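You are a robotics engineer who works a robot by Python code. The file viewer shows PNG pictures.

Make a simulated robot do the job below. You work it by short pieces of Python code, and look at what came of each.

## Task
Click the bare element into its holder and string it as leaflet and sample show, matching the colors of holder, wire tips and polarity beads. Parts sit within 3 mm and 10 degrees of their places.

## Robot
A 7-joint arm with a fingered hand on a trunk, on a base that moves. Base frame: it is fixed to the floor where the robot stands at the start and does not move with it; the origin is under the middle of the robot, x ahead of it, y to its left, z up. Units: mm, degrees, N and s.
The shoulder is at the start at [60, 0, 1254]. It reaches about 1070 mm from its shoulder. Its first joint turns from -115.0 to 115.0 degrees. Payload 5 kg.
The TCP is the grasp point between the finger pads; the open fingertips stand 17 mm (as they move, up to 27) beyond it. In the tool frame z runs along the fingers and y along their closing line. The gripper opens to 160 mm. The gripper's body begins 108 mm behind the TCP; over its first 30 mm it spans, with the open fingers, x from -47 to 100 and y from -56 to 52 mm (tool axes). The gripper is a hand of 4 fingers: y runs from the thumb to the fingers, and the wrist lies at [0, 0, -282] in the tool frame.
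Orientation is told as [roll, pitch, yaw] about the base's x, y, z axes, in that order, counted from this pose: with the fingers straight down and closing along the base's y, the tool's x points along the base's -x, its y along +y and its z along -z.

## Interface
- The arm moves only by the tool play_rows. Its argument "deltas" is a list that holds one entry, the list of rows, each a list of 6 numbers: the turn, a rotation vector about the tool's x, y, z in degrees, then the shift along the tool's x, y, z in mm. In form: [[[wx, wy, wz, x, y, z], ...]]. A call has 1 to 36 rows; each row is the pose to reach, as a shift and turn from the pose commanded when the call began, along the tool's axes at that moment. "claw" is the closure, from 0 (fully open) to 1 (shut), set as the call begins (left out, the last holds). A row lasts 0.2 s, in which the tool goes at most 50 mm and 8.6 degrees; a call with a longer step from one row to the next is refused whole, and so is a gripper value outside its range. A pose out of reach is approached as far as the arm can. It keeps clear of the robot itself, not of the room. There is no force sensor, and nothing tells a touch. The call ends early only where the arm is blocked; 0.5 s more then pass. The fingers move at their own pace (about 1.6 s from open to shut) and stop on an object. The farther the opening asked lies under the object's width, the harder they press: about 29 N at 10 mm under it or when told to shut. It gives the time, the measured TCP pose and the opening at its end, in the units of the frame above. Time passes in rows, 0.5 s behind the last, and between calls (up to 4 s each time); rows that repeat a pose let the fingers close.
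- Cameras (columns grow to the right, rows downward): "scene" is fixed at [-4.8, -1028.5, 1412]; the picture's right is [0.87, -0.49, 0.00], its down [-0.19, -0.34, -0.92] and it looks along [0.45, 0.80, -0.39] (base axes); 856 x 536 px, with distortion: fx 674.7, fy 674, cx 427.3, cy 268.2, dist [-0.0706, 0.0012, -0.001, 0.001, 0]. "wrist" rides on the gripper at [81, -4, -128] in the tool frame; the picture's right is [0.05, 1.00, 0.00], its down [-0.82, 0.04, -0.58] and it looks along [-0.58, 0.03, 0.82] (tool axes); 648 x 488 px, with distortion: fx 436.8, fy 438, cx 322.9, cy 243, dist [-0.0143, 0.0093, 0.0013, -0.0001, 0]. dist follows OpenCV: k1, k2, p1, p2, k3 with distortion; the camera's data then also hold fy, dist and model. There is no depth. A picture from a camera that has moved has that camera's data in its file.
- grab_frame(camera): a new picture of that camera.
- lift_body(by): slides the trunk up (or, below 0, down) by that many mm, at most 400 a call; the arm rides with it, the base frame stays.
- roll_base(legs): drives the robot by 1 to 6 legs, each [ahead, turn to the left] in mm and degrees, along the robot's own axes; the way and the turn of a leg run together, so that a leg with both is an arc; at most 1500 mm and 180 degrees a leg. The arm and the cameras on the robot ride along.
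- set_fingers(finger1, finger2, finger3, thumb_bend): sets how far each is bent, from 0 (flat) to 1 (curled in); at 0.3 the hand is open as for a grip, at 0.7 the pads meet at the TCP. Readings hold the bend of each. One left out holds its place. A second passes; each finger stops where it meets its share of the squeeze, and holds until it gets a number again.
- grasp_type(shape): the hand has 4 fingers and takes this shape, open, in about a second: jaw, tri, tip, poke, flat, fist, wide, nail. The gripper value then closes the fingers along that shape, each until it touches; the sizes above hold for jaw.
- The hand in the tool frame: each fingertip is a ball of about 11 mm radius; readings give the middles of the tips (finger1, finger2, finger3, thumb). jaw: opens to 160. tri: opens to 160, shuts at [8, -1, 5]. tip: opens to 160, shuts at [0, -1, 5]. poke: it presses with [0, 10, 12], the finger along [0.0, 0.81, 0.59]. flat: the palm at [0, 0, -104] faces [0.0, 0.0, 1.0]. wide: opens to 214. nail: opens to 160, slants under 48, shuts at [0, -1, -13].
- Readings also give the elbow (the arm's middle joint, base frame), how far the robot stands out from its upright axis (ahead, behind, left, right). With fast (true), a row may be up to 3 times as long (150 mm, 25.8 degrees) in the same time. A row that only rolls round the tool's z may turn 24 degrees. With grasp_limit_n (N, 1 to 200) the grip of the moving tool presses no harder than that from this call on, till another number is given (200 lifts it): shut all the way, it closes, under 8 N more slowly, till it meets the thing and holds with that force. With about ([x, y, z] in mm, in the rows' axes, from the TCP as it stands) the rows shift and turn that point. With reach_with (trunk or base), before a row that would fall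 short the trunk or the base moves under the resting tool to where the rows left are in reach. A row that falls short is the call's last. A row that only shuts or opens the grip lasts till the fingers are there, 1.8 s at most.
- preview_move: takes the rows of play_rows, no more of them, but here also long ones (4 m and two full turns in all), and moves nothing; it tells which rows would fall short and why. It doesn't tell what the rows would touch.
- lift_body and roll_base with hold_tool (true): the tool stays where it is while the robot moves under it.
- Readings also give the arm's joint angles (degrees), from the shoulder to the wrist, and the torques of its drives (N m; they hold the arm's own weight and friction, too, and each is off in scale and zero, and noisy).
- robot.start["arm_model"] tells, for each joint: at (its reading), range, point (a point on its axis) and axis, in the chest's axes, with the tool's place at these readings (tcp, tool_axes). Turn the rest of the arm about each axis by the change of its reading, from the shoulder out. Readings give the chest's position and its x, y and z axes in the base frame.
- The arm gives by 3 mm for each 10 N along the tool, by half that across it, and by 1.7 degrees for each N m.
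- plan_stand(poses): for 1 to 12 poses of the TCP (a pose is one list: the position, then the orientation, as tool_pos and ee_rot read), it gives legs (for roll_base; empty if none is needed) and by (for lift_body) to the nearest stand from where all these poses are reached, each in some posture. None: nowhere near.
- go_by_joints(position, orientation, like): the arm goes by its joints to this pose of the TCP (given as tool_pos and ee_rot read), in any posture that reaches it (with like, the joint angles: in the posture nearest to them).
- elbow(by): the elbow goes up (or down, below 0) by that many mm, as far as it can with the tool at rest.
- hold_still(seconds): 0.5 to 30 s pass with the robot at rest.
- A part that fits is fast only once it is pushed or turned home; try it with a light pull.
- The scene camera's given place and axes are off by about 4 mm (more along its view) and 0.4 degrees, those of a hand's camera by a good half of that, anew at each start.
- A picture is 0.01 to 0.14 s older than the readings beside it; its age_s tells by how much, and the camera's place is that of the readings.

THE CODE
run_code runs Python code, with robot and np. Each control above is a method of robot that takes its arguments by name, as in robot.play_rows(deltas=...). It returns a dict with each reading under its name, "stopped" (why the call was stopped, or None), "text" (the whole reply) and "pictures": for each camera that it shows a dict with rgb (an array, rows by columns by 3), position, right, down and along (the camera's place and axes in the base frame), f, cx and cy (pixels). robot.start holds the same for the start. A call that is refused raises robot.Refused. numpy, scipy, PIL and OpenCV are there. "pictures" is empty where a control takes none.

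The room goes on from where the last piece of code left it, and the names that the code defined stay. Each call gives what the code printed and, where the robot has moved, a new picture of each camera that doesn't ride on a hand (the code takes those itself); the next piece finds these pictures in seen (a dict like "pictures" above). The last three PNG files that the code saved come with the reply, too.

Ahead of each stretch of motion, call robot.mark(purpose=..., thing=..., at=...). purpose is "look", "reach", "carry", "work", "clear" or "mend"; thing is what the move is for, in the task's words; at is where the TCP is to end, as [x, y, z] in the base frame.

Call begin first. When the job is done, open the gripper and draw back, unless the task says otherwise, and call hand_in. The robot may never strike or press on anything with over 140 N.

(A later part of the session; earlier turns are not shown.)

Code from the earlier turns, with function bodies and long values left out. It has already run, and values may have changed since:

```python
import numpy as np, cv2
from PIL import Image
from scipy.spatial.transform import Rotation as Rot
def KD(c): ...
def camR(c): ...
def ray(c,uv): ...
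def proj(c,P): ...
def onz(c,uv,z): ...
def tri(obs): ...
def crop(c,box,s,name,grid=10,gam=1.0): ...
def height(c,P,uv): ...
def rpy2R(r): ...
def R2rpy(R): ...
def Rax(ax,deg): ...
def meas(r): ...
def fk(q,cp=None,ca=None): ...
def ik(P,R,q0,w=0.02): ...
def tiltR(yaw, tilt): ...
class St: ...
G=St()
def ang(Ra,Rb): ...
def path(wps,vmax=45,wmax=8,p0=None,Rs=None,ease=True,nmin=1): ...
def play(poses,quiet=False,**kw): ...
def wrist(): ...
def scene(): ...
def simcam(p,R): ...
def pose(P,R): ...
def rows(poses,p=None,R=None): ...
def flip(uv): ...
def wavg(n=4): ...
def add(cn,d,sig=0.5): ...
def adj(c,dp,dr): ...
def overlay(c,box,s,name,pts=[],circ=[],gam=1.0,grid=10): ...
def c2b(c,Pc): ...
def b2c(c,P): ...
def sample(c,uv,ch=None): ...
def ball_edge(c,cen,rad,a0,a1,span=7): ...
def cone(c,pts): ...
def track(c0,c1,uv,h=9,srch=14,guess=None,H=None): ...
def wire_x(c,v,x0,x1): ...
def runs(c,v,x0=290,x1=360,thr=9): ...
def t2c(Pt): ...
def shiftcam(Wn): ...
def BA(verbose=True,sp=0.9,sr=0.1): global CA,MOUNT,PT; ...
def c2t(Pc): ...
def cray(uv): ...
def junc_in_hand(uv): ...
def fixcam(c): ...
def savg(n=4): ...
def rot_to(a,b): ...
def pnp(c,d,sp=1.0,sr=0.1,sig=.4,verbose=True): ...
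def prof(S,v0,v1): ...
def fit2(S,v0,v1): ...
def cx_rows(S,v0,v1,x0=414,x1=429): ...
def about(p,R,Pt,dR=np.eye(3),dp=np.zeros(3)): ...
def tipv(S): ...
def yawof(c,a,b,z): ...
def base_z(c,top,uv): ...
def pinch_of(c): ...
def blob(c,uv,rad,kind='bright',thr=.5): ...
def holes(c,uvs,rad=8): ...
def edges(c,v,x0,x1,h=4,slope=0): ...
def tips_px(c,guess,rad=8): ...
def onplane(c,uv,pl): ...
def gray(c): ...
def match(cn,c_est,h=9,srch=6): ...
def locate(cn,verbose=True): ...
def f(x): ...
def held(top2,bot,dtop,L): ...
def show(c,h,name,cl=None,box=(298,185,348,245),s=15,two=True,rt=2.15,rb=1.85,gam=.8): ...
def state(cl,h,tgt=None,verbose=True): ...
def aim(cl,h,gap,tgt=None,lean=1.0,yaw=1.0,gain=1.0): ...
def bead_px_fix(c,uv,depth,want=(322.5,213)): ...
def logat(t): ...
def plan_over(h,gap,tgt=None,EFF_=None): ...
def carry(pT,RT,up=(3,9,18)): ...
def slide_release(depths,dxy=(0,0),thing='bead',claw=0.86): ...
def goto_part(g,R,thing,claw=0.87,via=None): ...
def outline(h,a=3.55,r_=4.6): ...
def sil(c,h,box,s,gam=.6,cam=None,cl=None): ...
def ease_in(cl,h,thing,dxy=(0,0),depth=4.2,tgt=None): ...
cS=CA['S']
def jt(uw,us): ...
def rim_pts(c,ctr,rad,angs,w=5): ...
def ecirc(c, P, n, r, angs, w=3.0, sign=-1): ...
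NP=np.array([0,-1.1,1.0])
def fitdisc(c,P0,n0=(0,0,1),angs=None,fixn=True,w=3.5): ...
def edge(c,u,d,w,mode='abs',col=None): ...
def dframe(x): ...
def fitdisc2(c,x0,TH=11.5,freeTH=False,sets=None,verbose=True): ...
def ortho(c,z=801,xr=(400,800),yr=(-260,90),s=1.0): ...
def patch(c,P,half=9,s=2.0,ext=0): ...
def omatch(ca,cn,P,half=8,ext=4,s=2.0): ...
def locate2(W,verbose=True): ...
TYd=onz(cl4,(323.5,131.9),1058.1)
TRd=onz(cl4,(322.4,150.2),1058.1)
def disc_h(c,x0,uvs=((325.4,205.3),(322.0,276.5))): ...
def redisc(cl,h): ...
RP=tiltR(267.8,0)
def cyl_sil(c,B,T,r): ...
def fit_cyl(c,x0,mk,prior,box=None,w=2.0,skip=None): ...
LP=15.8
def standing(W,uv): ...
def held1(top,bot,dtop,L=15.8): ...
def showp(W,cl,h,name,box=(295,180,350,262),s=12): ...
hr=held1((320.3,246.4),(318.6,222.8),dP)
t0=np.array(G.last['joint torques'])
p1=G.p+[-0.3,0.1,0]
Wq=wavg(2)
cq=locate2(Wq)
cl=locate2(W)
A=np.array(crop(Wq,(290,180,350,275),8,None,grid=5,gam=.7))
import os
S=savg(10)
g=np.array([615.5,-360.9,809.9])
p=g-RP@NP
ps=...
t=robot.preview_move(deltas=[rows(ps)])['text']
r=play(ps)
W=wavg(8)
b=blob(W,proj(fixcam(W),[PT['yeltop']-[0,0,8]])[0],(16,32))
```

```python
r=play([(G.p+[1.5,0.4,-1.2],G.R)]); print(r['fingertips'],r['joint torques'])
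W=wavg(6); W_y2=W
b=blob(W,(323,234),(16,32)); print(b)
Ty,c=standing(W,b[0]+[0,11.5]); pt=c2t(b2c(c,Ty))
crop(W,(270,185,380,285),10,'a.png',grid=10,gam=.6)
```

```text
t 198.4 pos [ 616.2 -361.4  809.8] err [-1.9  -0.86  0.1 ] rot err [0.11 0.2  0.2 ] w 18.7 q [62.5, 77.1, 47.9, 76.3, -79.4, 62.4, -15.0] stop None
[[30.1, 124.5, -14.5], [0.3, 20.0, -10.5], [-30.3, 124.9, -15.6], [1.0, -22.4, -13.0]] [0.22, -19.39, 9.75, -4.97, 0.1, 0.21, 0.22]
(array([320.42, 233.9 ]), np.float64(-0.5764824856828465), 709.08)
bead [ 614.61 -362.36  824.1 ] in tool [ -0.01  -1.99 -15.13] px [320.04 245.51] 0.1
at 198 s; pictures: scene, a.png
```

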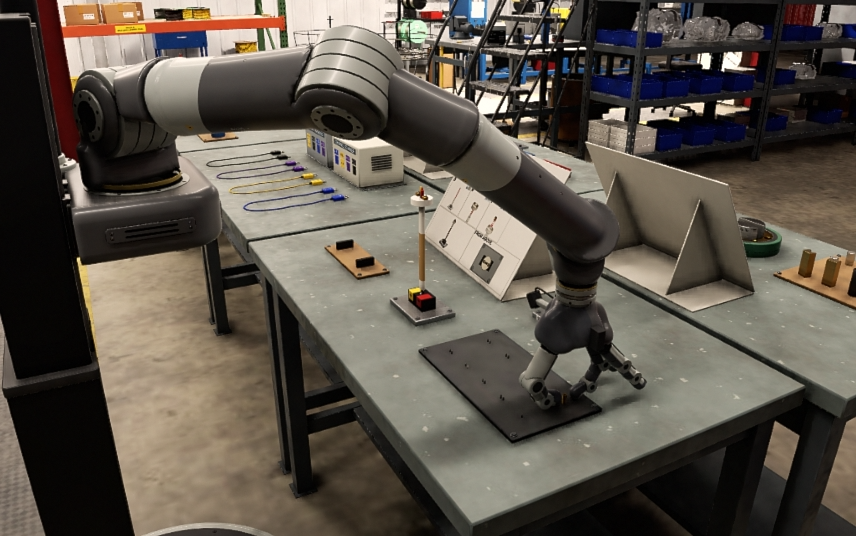

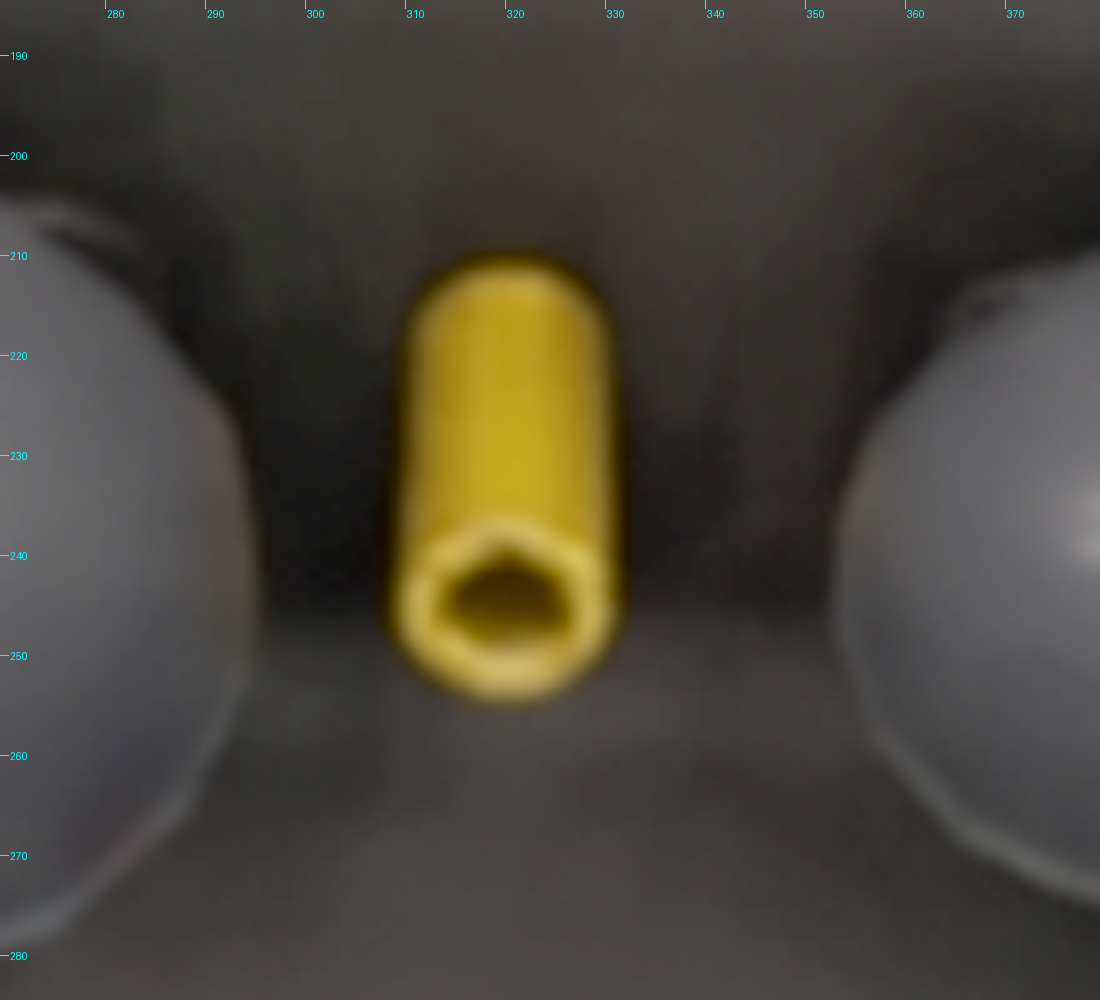

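```python
dTy=b2c(c,Ty)[2]; print(dTy,proj(c,[Ty-[0,0,LP]]))
r=play([(G.p+[-0.2,0,-0.2],Rax([0,0,1],a)@G.R) for a in (0.4,0.7,0.9)],claw=1.0,grasp_limit_n=4); print(r['fingertips'],r['joint torques'])
W_y3=wavg(1)
if r['grip_width']<8:
    robot.mark(purpose='carry',thing='yellow polarity bead',at=[589.,53.,1064.])
    r=play([(G.p+[0,0,d],G.R) for d in (2.5,6.5)]); print(r['fingertips'],r['joint torques'])
W=wavg(6); W_y4=W
Image.fromarray(np.hstack([np.array(crop(c_,(290,195,355,275),11,None,grid=5,gam=.6)) for c_ in (W_y3,W)])).save('a.png')
```

```text
142.12444046990123 [[320.47 219.7 ]]
t 200.2 pos [ 616.5 -360.6  808.4] err [-1.4  -0.06 -1.1 ] rot err [ 0.21  0.3  -0.2 ] w 1.4 q [62.3, 77.2, 47.8, 76.1, -79.4, 62.5, -15.6] stop None
[[29.7, 110.3, -2.7], [0.2, 9.9, -11.9], [-29.6, 109.0, -3.3], [-0.1, -15.6, -13.9]] [0.17, -19.23, 9.91, -4.75, 0.13, 0.28, 0.14]
t 201.0 pos [ 616.7 -360.2  816.3] err [-1.2   0.34  0.3 ] rot err [ 0.1  0.2 -0.2] w 1.4 q [62.6, 76.4, 48.0, 76.8, -79.1, 62.6, -15.5] stop None
[[30.4, 108.6, -3.1], [0.2, 9.9, -11.9], [-29.9, 105.8, -1.4], [-0.1, -15.6, -13.9]] [0.13, -18.6, 10.12, -4.86, 0.28, 0.26, 0.11]
at 201 s; pictures: scene, a.png
```

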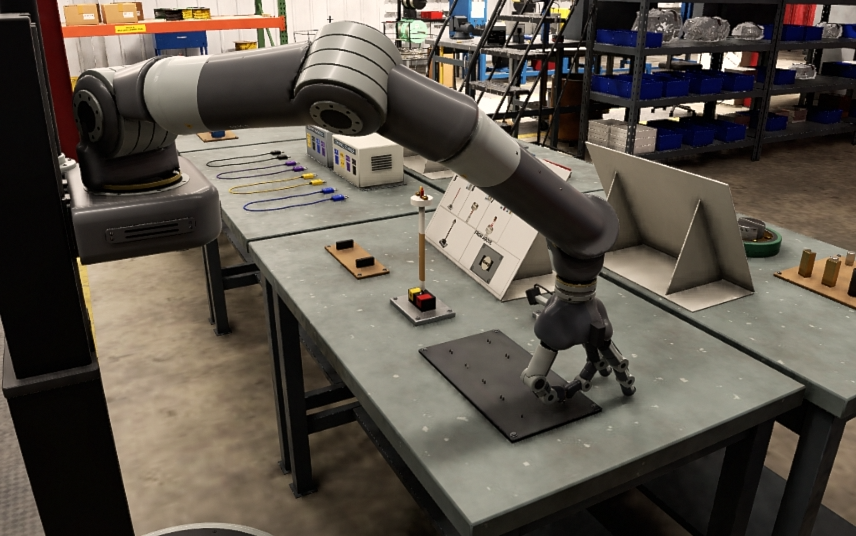

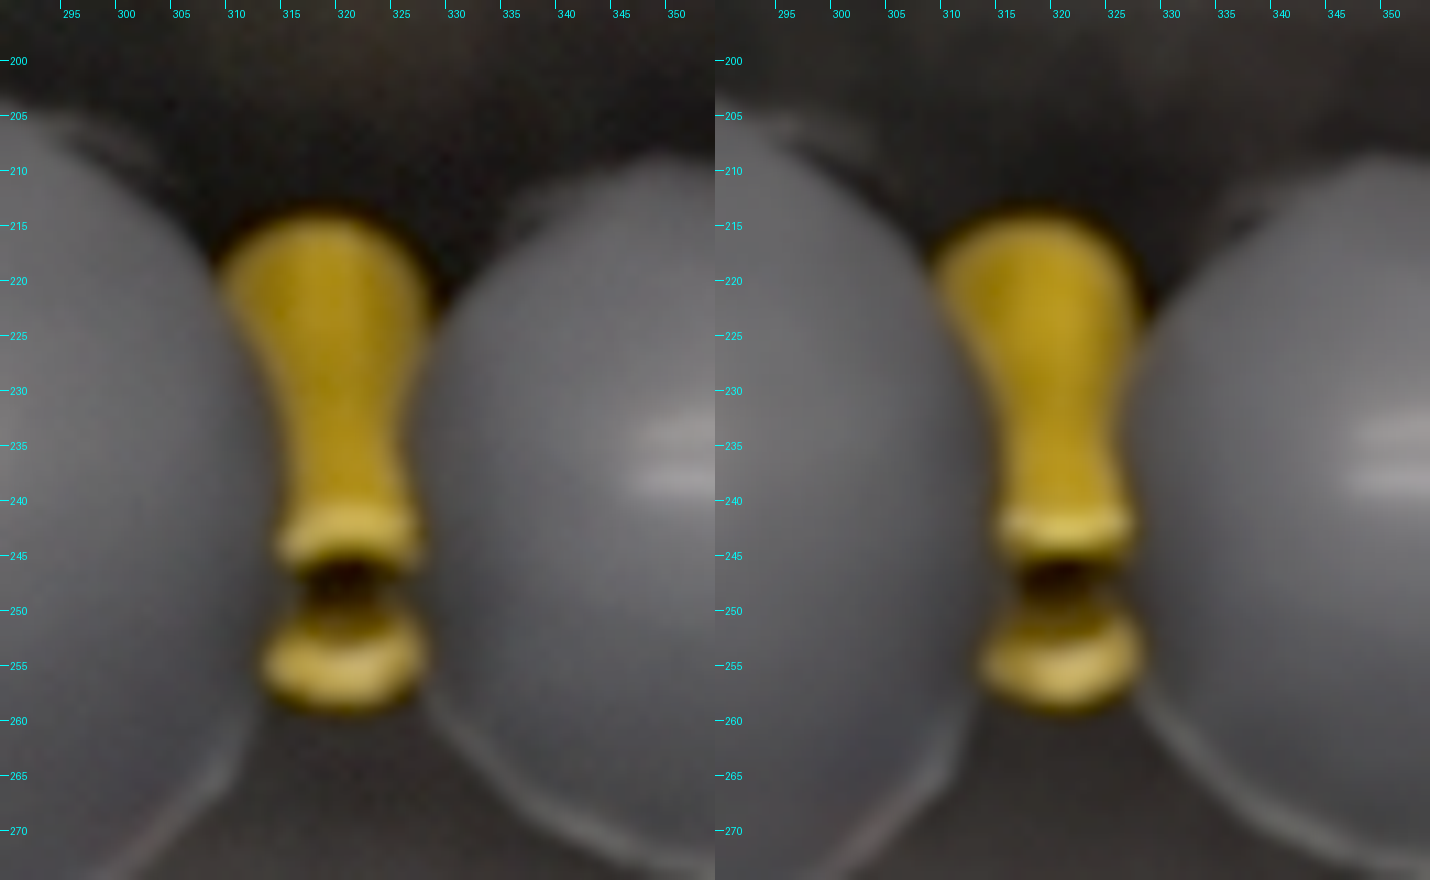

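```python
hy=held1((321.2,249.8),(318.3,213.3+9.6),140.6)
Tt_,Bt_=c2t(hy['T']),c2t(hy['B']); print(Tt_,Bt_)
ax=RP@(Tt_-Bt_)/LP; RY=Rot.from_rotvec(.7*Rot.from_matrix(rot_to(ax,[0,0,1])).as_rotvec()).as_matrix()@RP; print(np.degrees(ax[:2]))
pT=TYd+[-0.2,-1.2,1.5+7]-RY@Bt_
ps=[(G.p+[0,0,d],G.R) for d in (6,15)]; p0=ps[-1][0]
mid=p0+(pT-p0)*.5; mid[2]=pT[2]-45; mid[1]=pT[1]-155
ps+=path([(p0+[-1,8,55],G.R),(mid,RY),(pT+[0,-40,13],RY),(pT,RY)],p0=p0,Rs=G.R,vmax=38)
t=robot.preview_move(deltas=[rows(ps)])['text']; print(len(ps),t); assert t.startswith('every')
robot.mark(purpose='carry',thing='yellow polarity bead',at=[float(x) for x in pT])
r=play(ps); print(r['fingertips'])
W=wavg(8); W_y5=W; cl=locate2(W); state(cl,hy,TYd); showp(W,cl,hy,'a.png',box=(295,180,350,265))
print('scene',proj(cS,[c2b(cl,hy['B']),c2b(cl,hy['T']),TRd+[0,0,1.5],TYd+[0,0,1.5]]))
S=savg(16); crop(S,(408,172,434,200),28,'b.png',grid=2,gam=.6)
```

```text
[ -0.23  -1.59 -17.17] [-0.12 -2.67 -1.41]
[ 3.89 -0.55]
18 every row is in reach
fingertips at the last pose, as now bent (base frame): [[700.0, 78.0, 1073.0], [599.0, 52.0, 1077.0], [694.0, 18.0, 1071.0], [574.0, 53.0, 1078.0]]
t 205.1 pos [ 591.2   52.6 1063.4] err [ 0.76  0.68 -1.92] rot err [-0.31  0.35 -0.1 ] w 1.3 q [47.1, 45.2, 71.2, 111.9, -72.8, 70.2, 31.2] stop None
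[[30.4, 108.6, -3.1], [0.2, 9.9, -11.9], [-29.9, 105.8, -1.4], [-0.1, -15.6, -13.9]]
locate2 [ 1.71  0.98 -1.5  -0.03  0.13 -0.08] 24 0.08
to go xy [-1.61  0.9 ] gap 3.5 lean x,y [1.47 0.23] yaw to go 0.3
scene [[421.05 184.06]
 [421.19 175.91]
 [421.66 186.75]
 [420.09 185.86]]
at 205 s; pictures: scene, a.png, b.png
```

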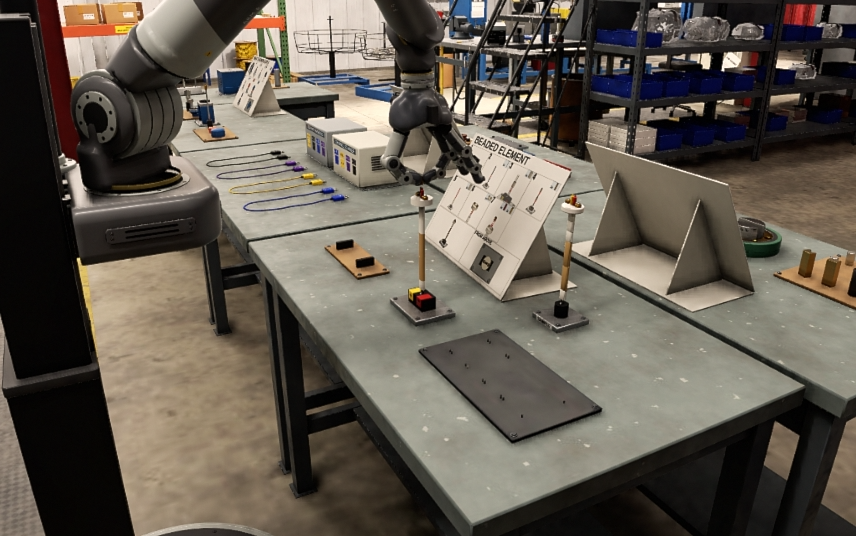

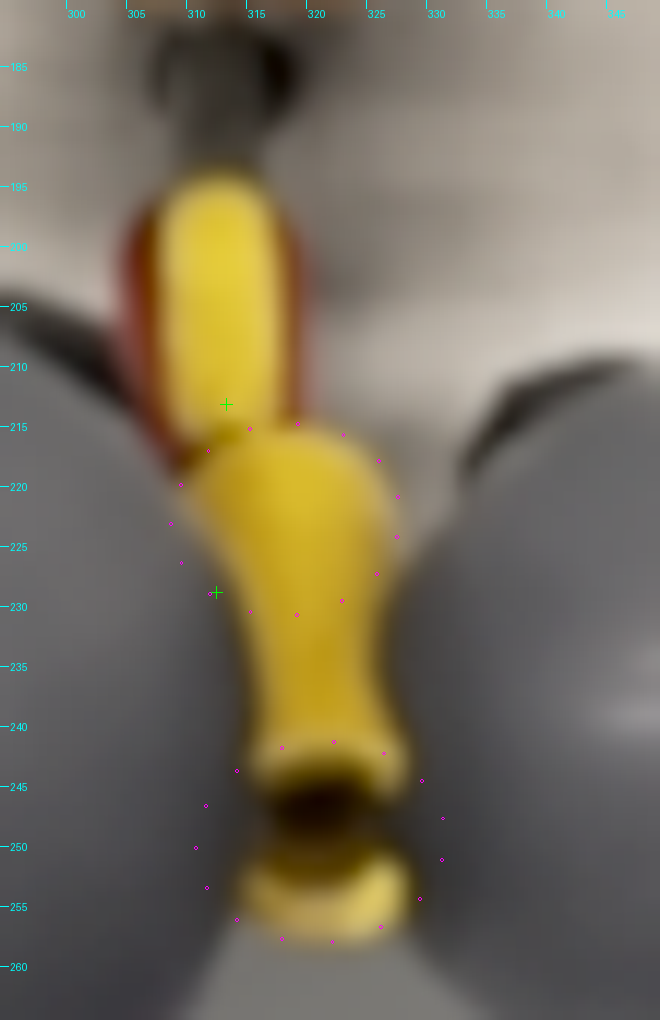

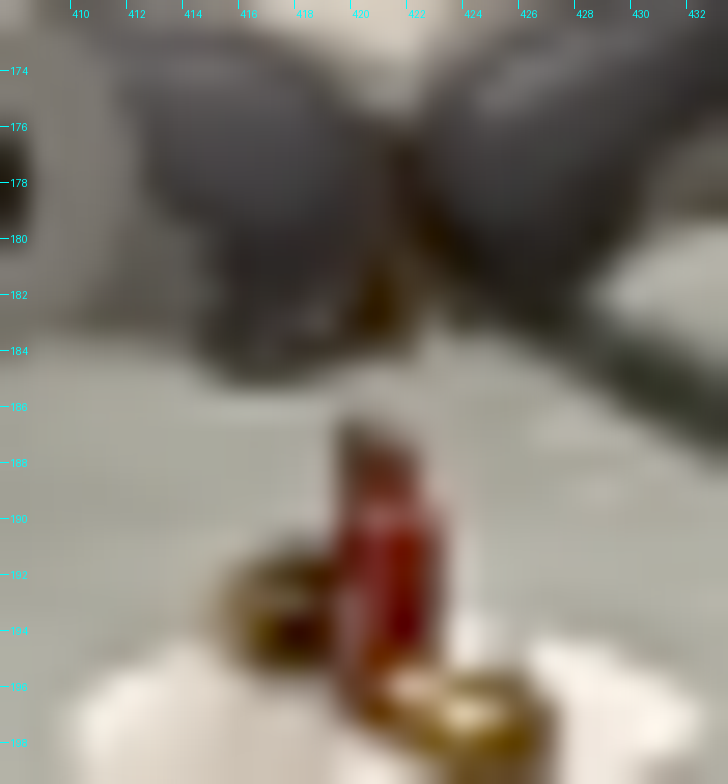

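```python
r=play([(G.p+[-1.2,0.65,-1.0],G.R)])
W=wavg(8); W_y6=W; cl=locate2(W); state(cl,hy,TYd); showp(W,cl,hy,'a.png',box=(295,180,350,265))
print('scene',proj(cS,[c2b(cl,hy['B']),c2b(cl,hy['T']),TRd+[0,0,1.5],TYd+[0,0,1.5]]))
S=savg(16); crop(S,(408,172,434,200),28,'b.png',grid=2,gam=.6)
```

```text
t 205.7 pos [ 589.5   53.2 1062.7] err [ 0.26  0.63 -1.62] rot err [-0.11  0.25 -0.19] w 1.3 q [47.4, 45.3, 71.4, 112.1, -72.7, 69.8, 31.3] stop None
locate2 [-0.12  0.42 -0.68 -0.14 -0.13 -0.06] 25 0.11
to go xy [-0.71  0.29] gap 3.1 lean x,y [ 1.38 -0.08] yaw to go 0.3
scene [[420.48 184.26]
 [420.62 176.12]
 [421.66 186.75]
 [420.09 185.86]]
at 206 s; pictures: scene, a.png, b.png
```

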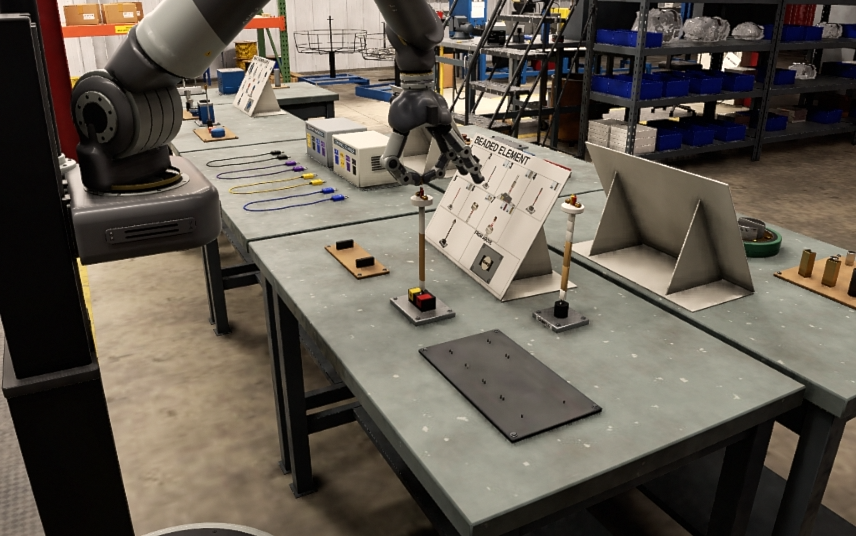

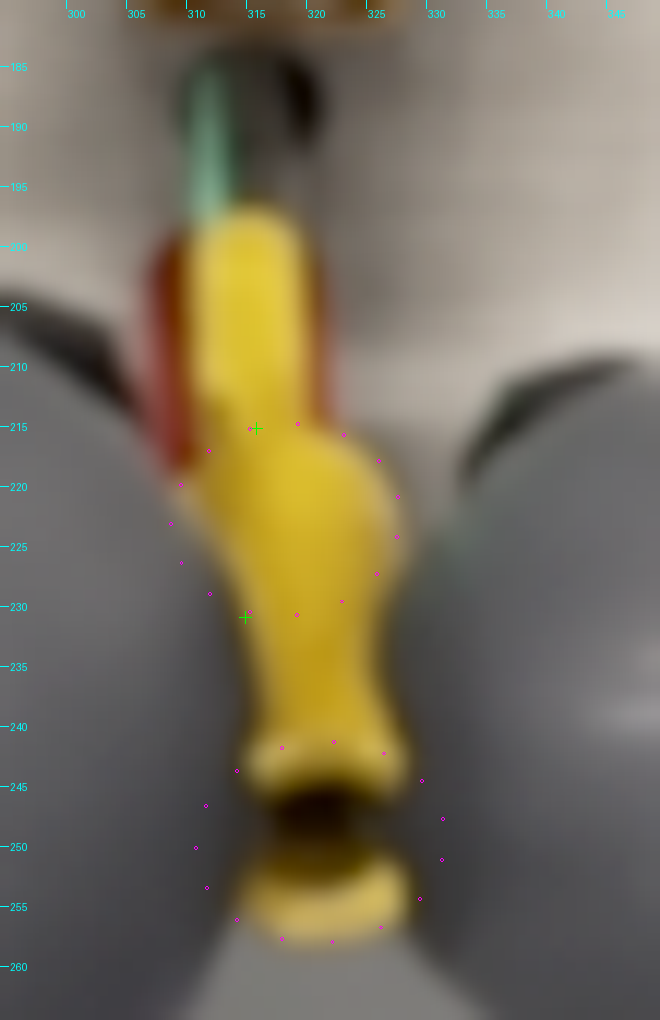

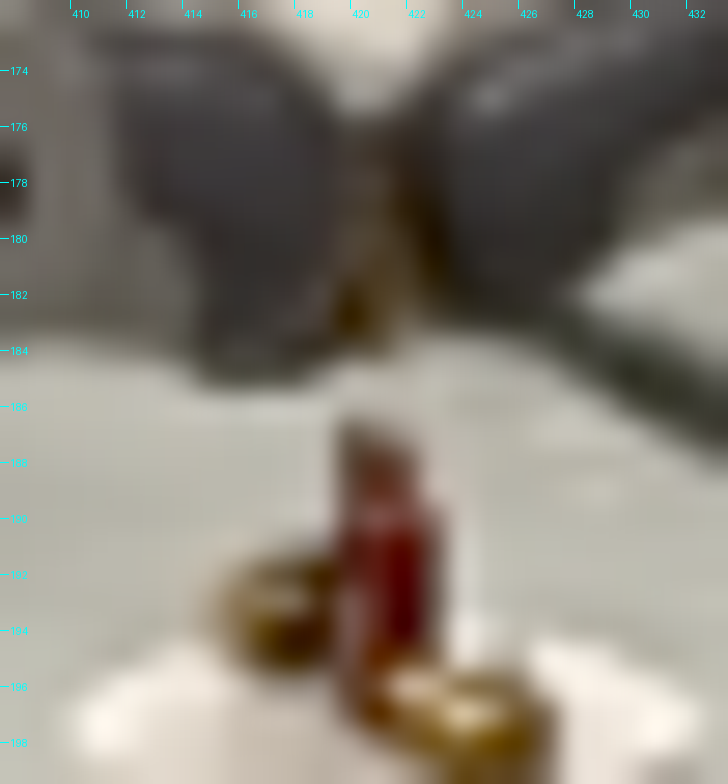

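```python
TYe=TYd+[-0.3,0,0]
r=play([(G.p+[-0.75,0.15,-1.2],G.R)])
W=wavg(6); W_y7=W; cl=locate2(W); err,_,_=state(cl,hy,TYe); showp(W,cl,hy,'b.png',box=(295,180,350,265),s=8)
if np.linalg.norm(err[:2])<0.75:
    robot.mark(purpose='work',thing='yellow polarity bead onto the yellow wire',at=[float(x) for x in G.p-[0,0,11]])
    t0=np.array(G.last['joint torques']); p1=G.p+np.r_[.4*err[:2],0]; D=-err[2]+3.0
    r=play([(p1-[0,0,d],G.R) for d in (D*.3,D*.65,D)]); print('torque change',np.array(r['joint torques'])-t0)
    W=wavg(6); W_y8=W; cl=locate2(W); state(cl,hy,TYe); showp(W,cl,hy,'a.png',box=(295,180,350,265))
    S=savg(10); crop(S,(408,172,434,200),22,'c.png',grid=2,gam=.6)
```

```text
t 206.6 pos [ 589.1   52.4 1061.4] err [ 0.61 -0.32 -1.72] rot err [-0.11  0.25 -0.19] w 1.3 q [47.3, 45.4, 71.2, 112.3, -72.8, 69.6, 31.5] stop None
locate2 [ 0.25  0.32 -0.61 -0.12 -0.03 -0.05] 24 0.1
to go xy [-0.43  0.35] gap 1.2 lean x,y [ 1.4  -0.05] yaw to go 0.3
t 207.7 pos [ 586.5   53.8 1057.8] err [-1.82  0.94 -1.12] rot err [-0.11  0.25 -0.19] w 1.9 q [47.3, 45.4, 71.1, 112.8, -72.9, 69.1, 32.0] stop None
torque change [-0.42  0.3   0.26  0.37  0.11  0.1   0.01]
locate2 [ 0.48 -0.45 -1.27 -0.09 -0.   -0.03] 25 0.07
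to go xy [1.57 0.12] gap -1.6 lean x,y [ 1.41 -0.05] yaw to go 0.3
at 208 s; pictures: scene, b.png, a.png, c.png
```

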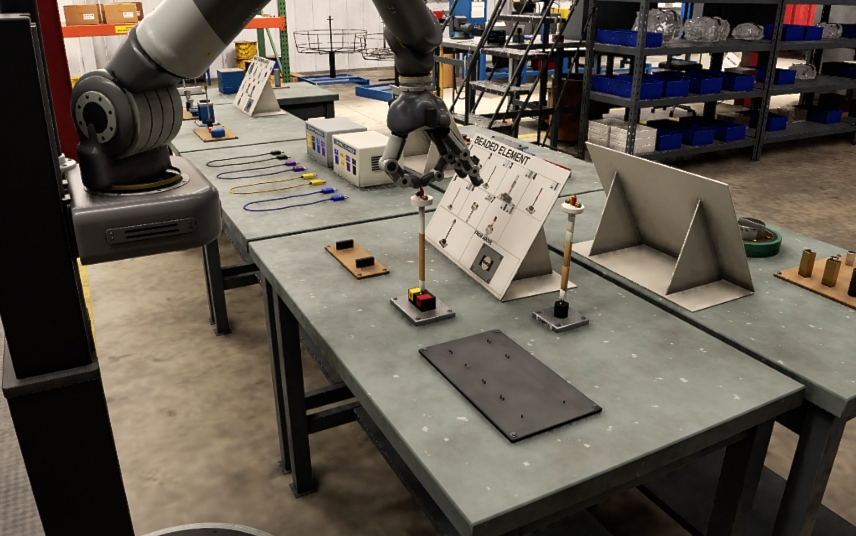

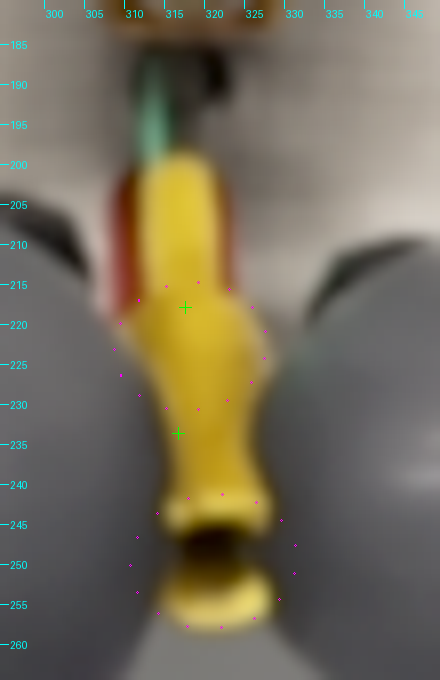

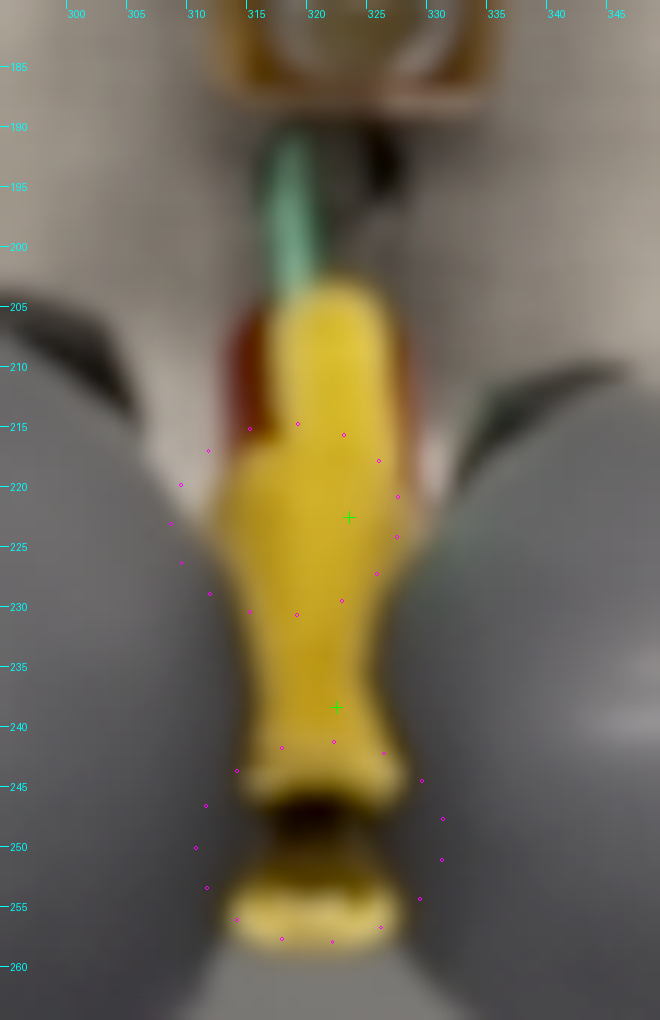

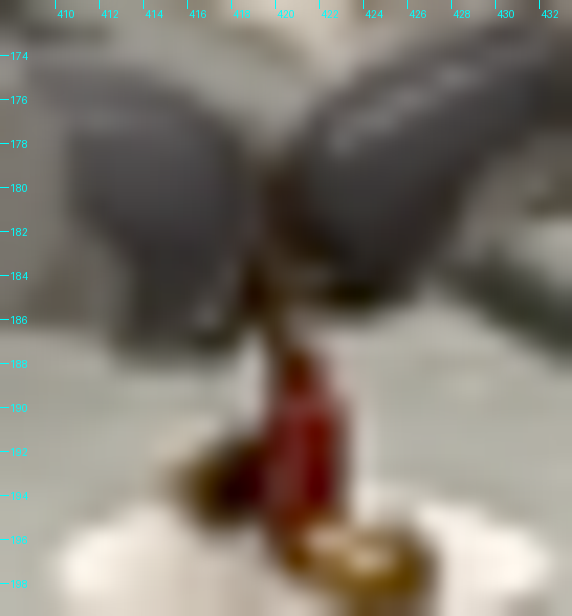

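```python
r=play([(G.p+[0.9,0.05,-0.3],G.R)]); print('torque change',np.array(r['joint torques'])-t0)
W=wavg(6); W_y9=W; cl=locate2(W); err,_,_=state(cl,hy,TYe); showp(W,cl,hy,'a.png',box=(295,180,350,265))
S=savg(10); crop(S,(408,172,434,200),22,'c.png',grid=2,gam=.6)
```

```text
t 208.2 pos [ 588.1   53.4 1059.3] err [-1.12  0.49  0.68] rot err [-0.    0.44  0.  ] w 0.9 q [47.3, 45.4, 71.0, 112.5, -72.8, 69.2, 31.7] stop None
torque change [ 0.09  0.16 -0.1   0.12  0.01  0.01  0.  ]
locate2 [ 1.15 -0.22 -1.17 -0.11 -0.06 -0.18] 26 0.07
to go xy [0.54 0.88] gap -1.2 lean x,y [ 1.39 -0.06] yaw to go 0.3
at 208 s; pictures: scene, a.png, c.png
```

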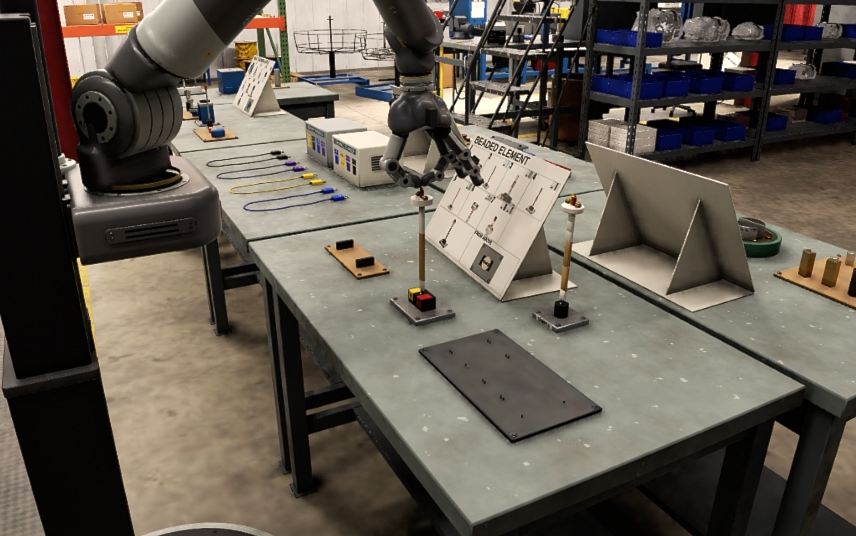

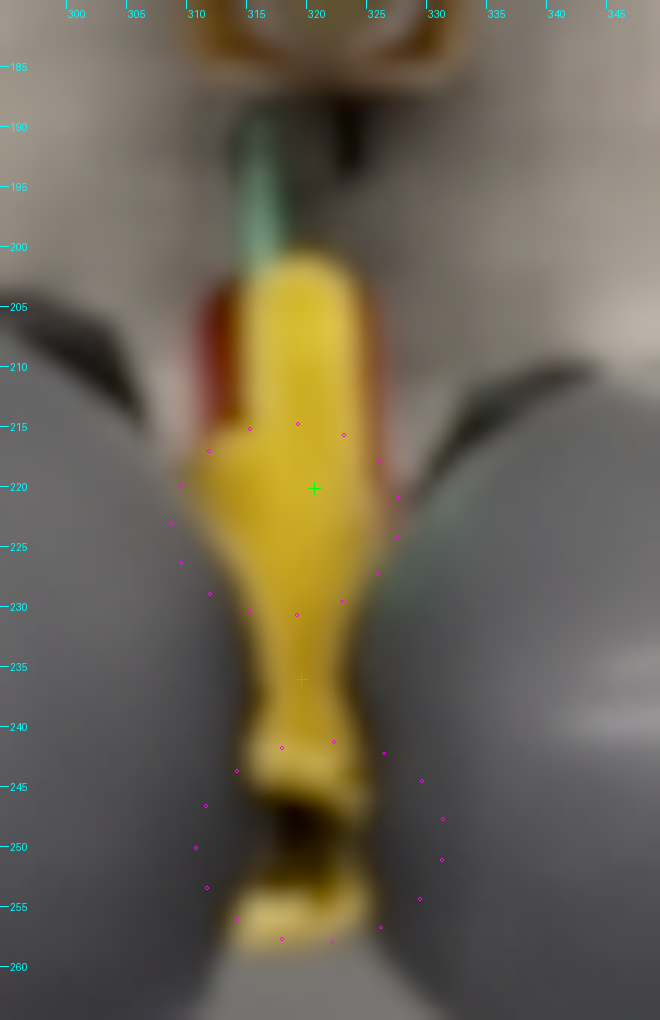

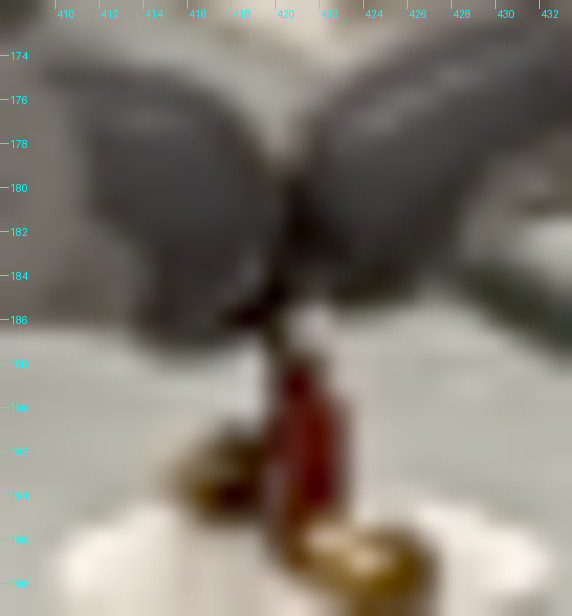

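```python
p1=G.p+[0.2,0.5,0]
r=play([(p1-[0,0,d],G.R) for d in (0.8,2.4,4.2)]); print('torque change',np.array(r['joint torques'])-t0)
W=wavg(6); W_y10=W; cl=locate2(W); err,_,_=state(cl,hy,TYe); showp(W,cl,hy,'a.png',box=(295,180,350,265))
S=savg(10); crop(S,(408,172,434,200),22,'c.png',grid=2,gam=.6)
```

```text
t 209.1 pos [ 589.6   54.3 1053.9] err [ 0.18  0.89 -0.52] rot err [-0.11  0.25 -0.09] w 0.3 q [46.7, 45.9, 70.4, 112.5, -73.2, 68.8, 32.4] stop None
torque change [-0.35  0.06  0.13  0.81  0.09  0.06  0.08]
locate2 [ 0.67  0.09 -0.9  -0.06 -0.04 -0.01] 24 0.1
to go xy [-0.45 -0.82] gap -6.5 lean x,y [ 1.39 -0.05] yaw to go 0.3
at 209 s; pictures: scene, a.png, c.png
```

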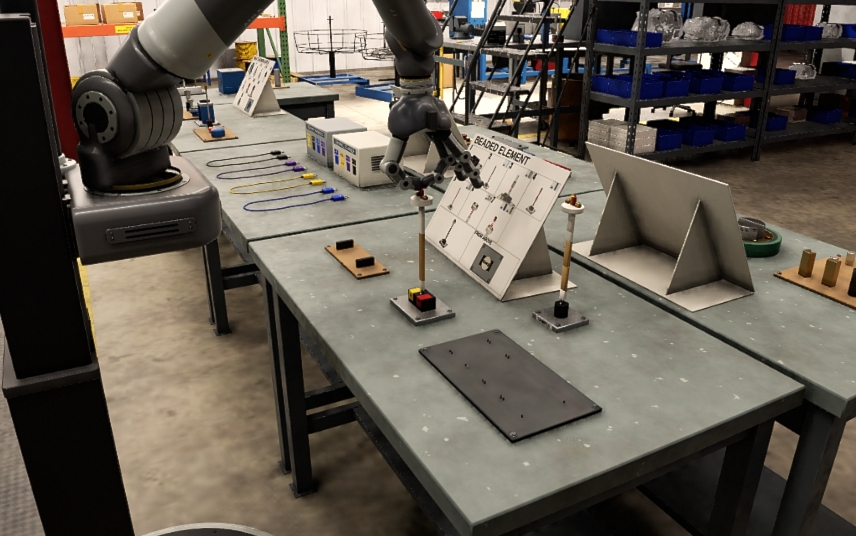

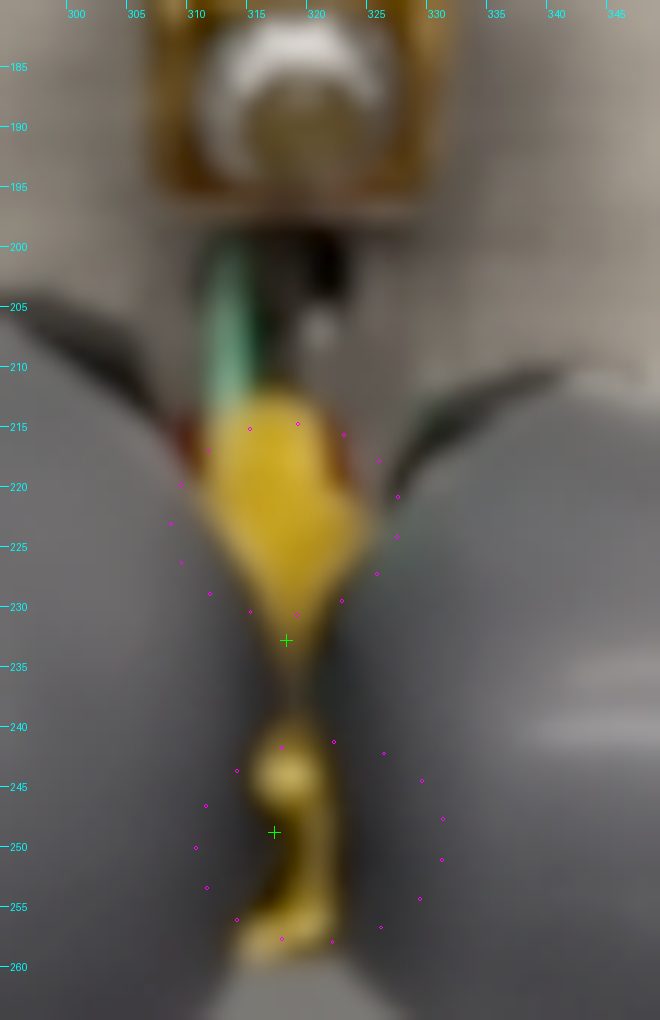

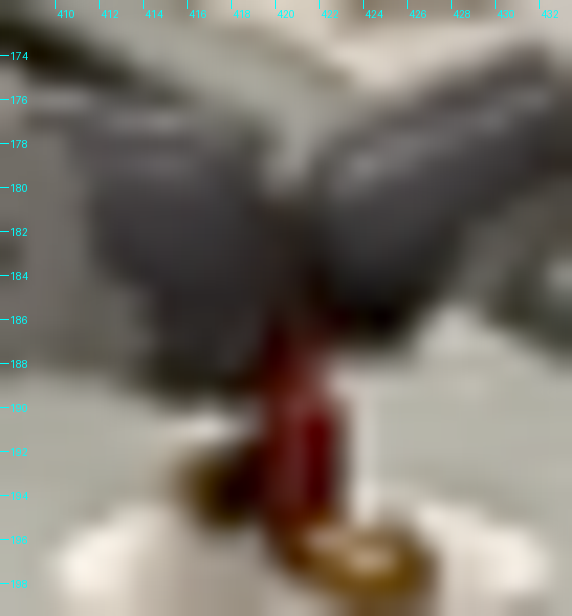

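```python
p1=G.p+[-0.15,-0.15,0]
r=play([(p1-[0,0,d],G.R) for d in (1.6,3.4)]); print('torque change',np.array(r['joint torques'])-t0)
Wq=wavg(2)
robot.mark(purpose='clear',thing='yellow polarity bead',at=[float(x) for x in G.p])
r=play([(G.p,G.R)],claw=0.8,grasp_limit_n=8); print(r['fingertips'])
W=wavg(8); W_y11=W; cl=locate2(W); print(proj(cl,[TYd,TRd]))
A=np.array(crop(Wq,(290,180,350,275),8,None,grid=5,gam=.7)); B=np.array(crop(W,(290,180,350,275),8,None,grid=5,gam=.7))
Image.fromarray(np.hstack([A,B])).save('a.png')
S=savg(10); crop(S,(400,172,445,215),16,'b.png',grid=5,gam=.6)
```

```text
t 209.8 pos [ 588.2   55.2 1051.6] err [-1.07  1.94  0.58] rot err [-0.11  0.25 -0.09] w 0.2 q [46.5, 46.1, 70.0, 112.7, -73.5, 68.3, 32.8] stop None
torque change [-0.21 -0.15  0.26  0.7   0.04  0.03  0.04]
t 211.0 pos [ 587.9   55.  1051.7] err [-1.37  1.74  0.68] rot err [-0.11  0.25 -0.09] w 31.0 q [46.5, 46.1, 70.0, 112.7, -73.4, 68.3, 32.8] stop None
[[29.7, 125.1, -14.8], [0.3, 26.1, -11.3], [-30.0, 124.1, -14.9], [-0.3, -28.3, -14.2]]
locate2 [ 0.76  1.17 -1.01 -0.04  0.03  0.02] 24 0.09
[[320.59 238.5 ]
 [319.53 254.63]]
at 211 s; pictures: scene, a.png, b.png
```

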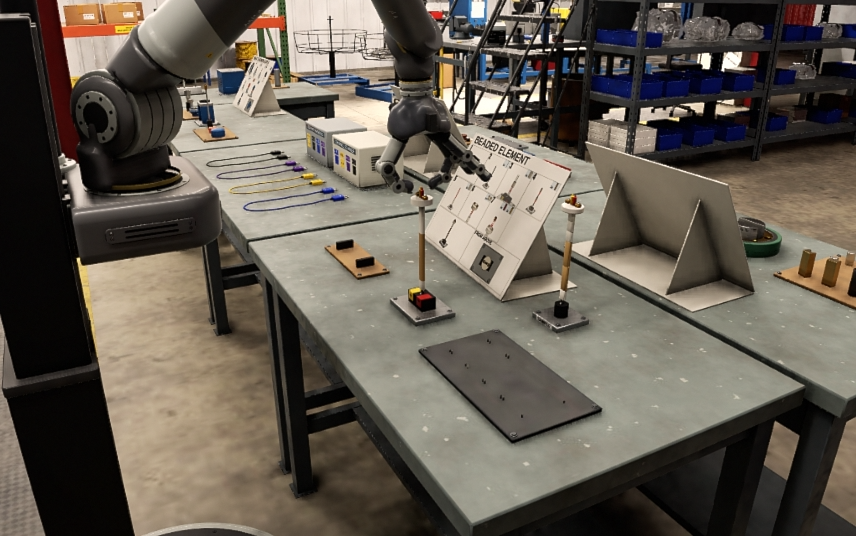

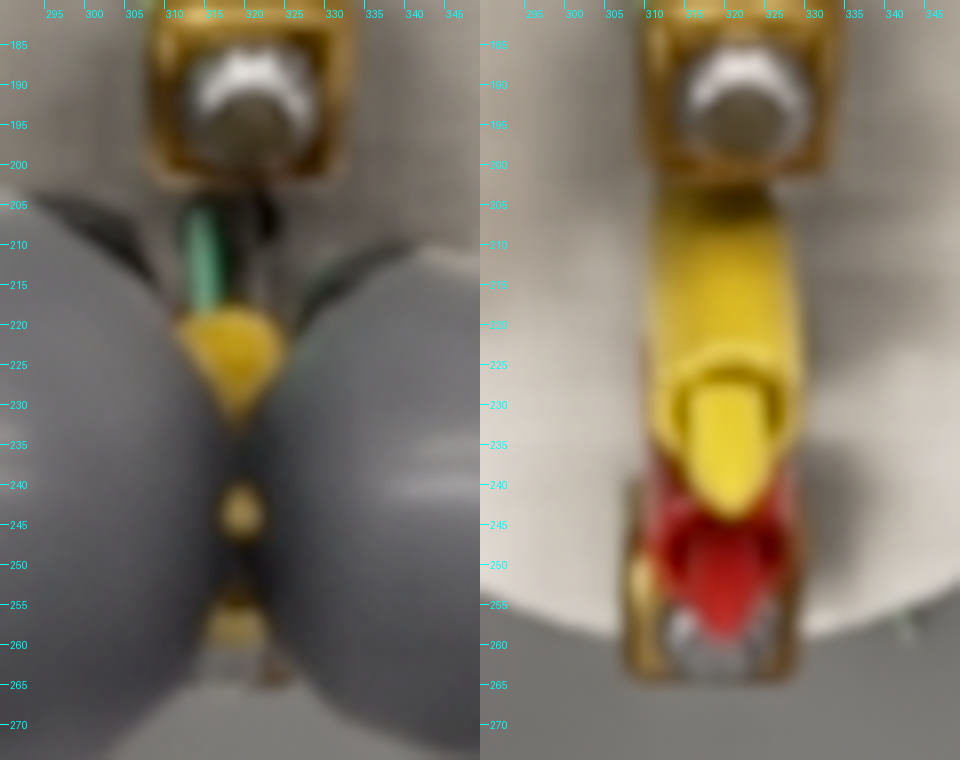

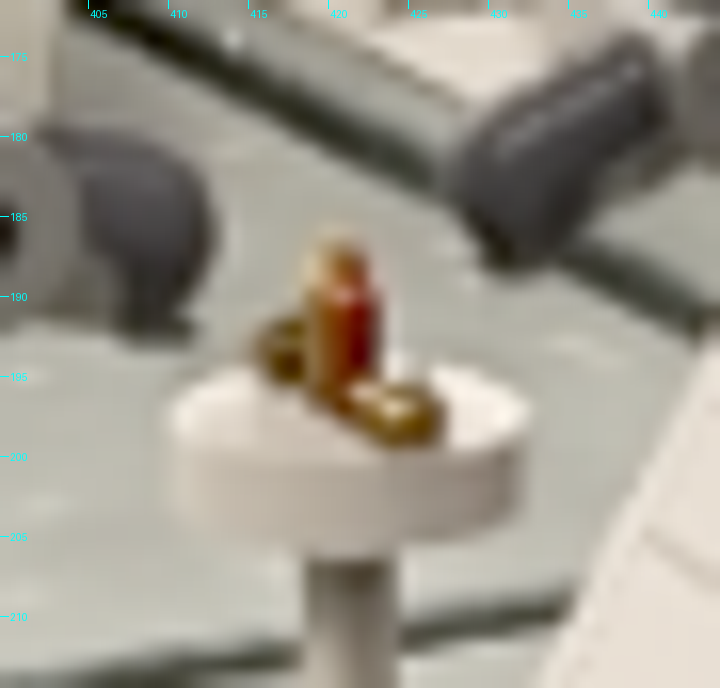

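```python
pE=np.array([505.,60.,1175.])
ps=path([(G.p+[0,0,45],G.R),(G.p+[-25,2,95],RP),(pE,RP)],vmax=38)
t=robot.preview_move(deltas=[rows(ps)])['text']; print(len(ps),t); assert t.startswith('every')
robot.mark(purpose='clear',thing='strung element',at=[float(x) for x in pE])
r=play(ps,claw=0.0,grasp_limit_n=20)
W=wavg(8); W_e=W; S=savg(20); S_e=S
Image.fromarray((255*(W['rgb']/255.)**.8).astype(np.uint8)).resize((1296,976),Image.BICUBIC).save('a.png')
A=np.array(crop(S,(385,175,460,335),6,None,grid=10,gam=.75)); B=np.array(crop(S,(528,180,603,340),6,None,grid=10,gam=.75))
Image.fromarray(np.hstack([A,B])).save('b.png')
```

```text
6 every row is in reach
fingertips at the last pose, as now bent (base frame): [[631.0, 86.0, 1189.0], [531.0, 59.0, 1186.0], [628.0, 26.0, 1189.0], [476.0, 62.0, 1188.0]]
t 212.7 pos [ 506.1   58.7 1172.7] err [ 1.1 -1.3 -2.3] rot err [-0.09  0.2  -0.  ] w 160.0 q [66.4, 33.3, 93.0, 118.4, -59.9, 79.8, 22.3] stop None
at 213 s; pictures: scene, a.png, b.png
```

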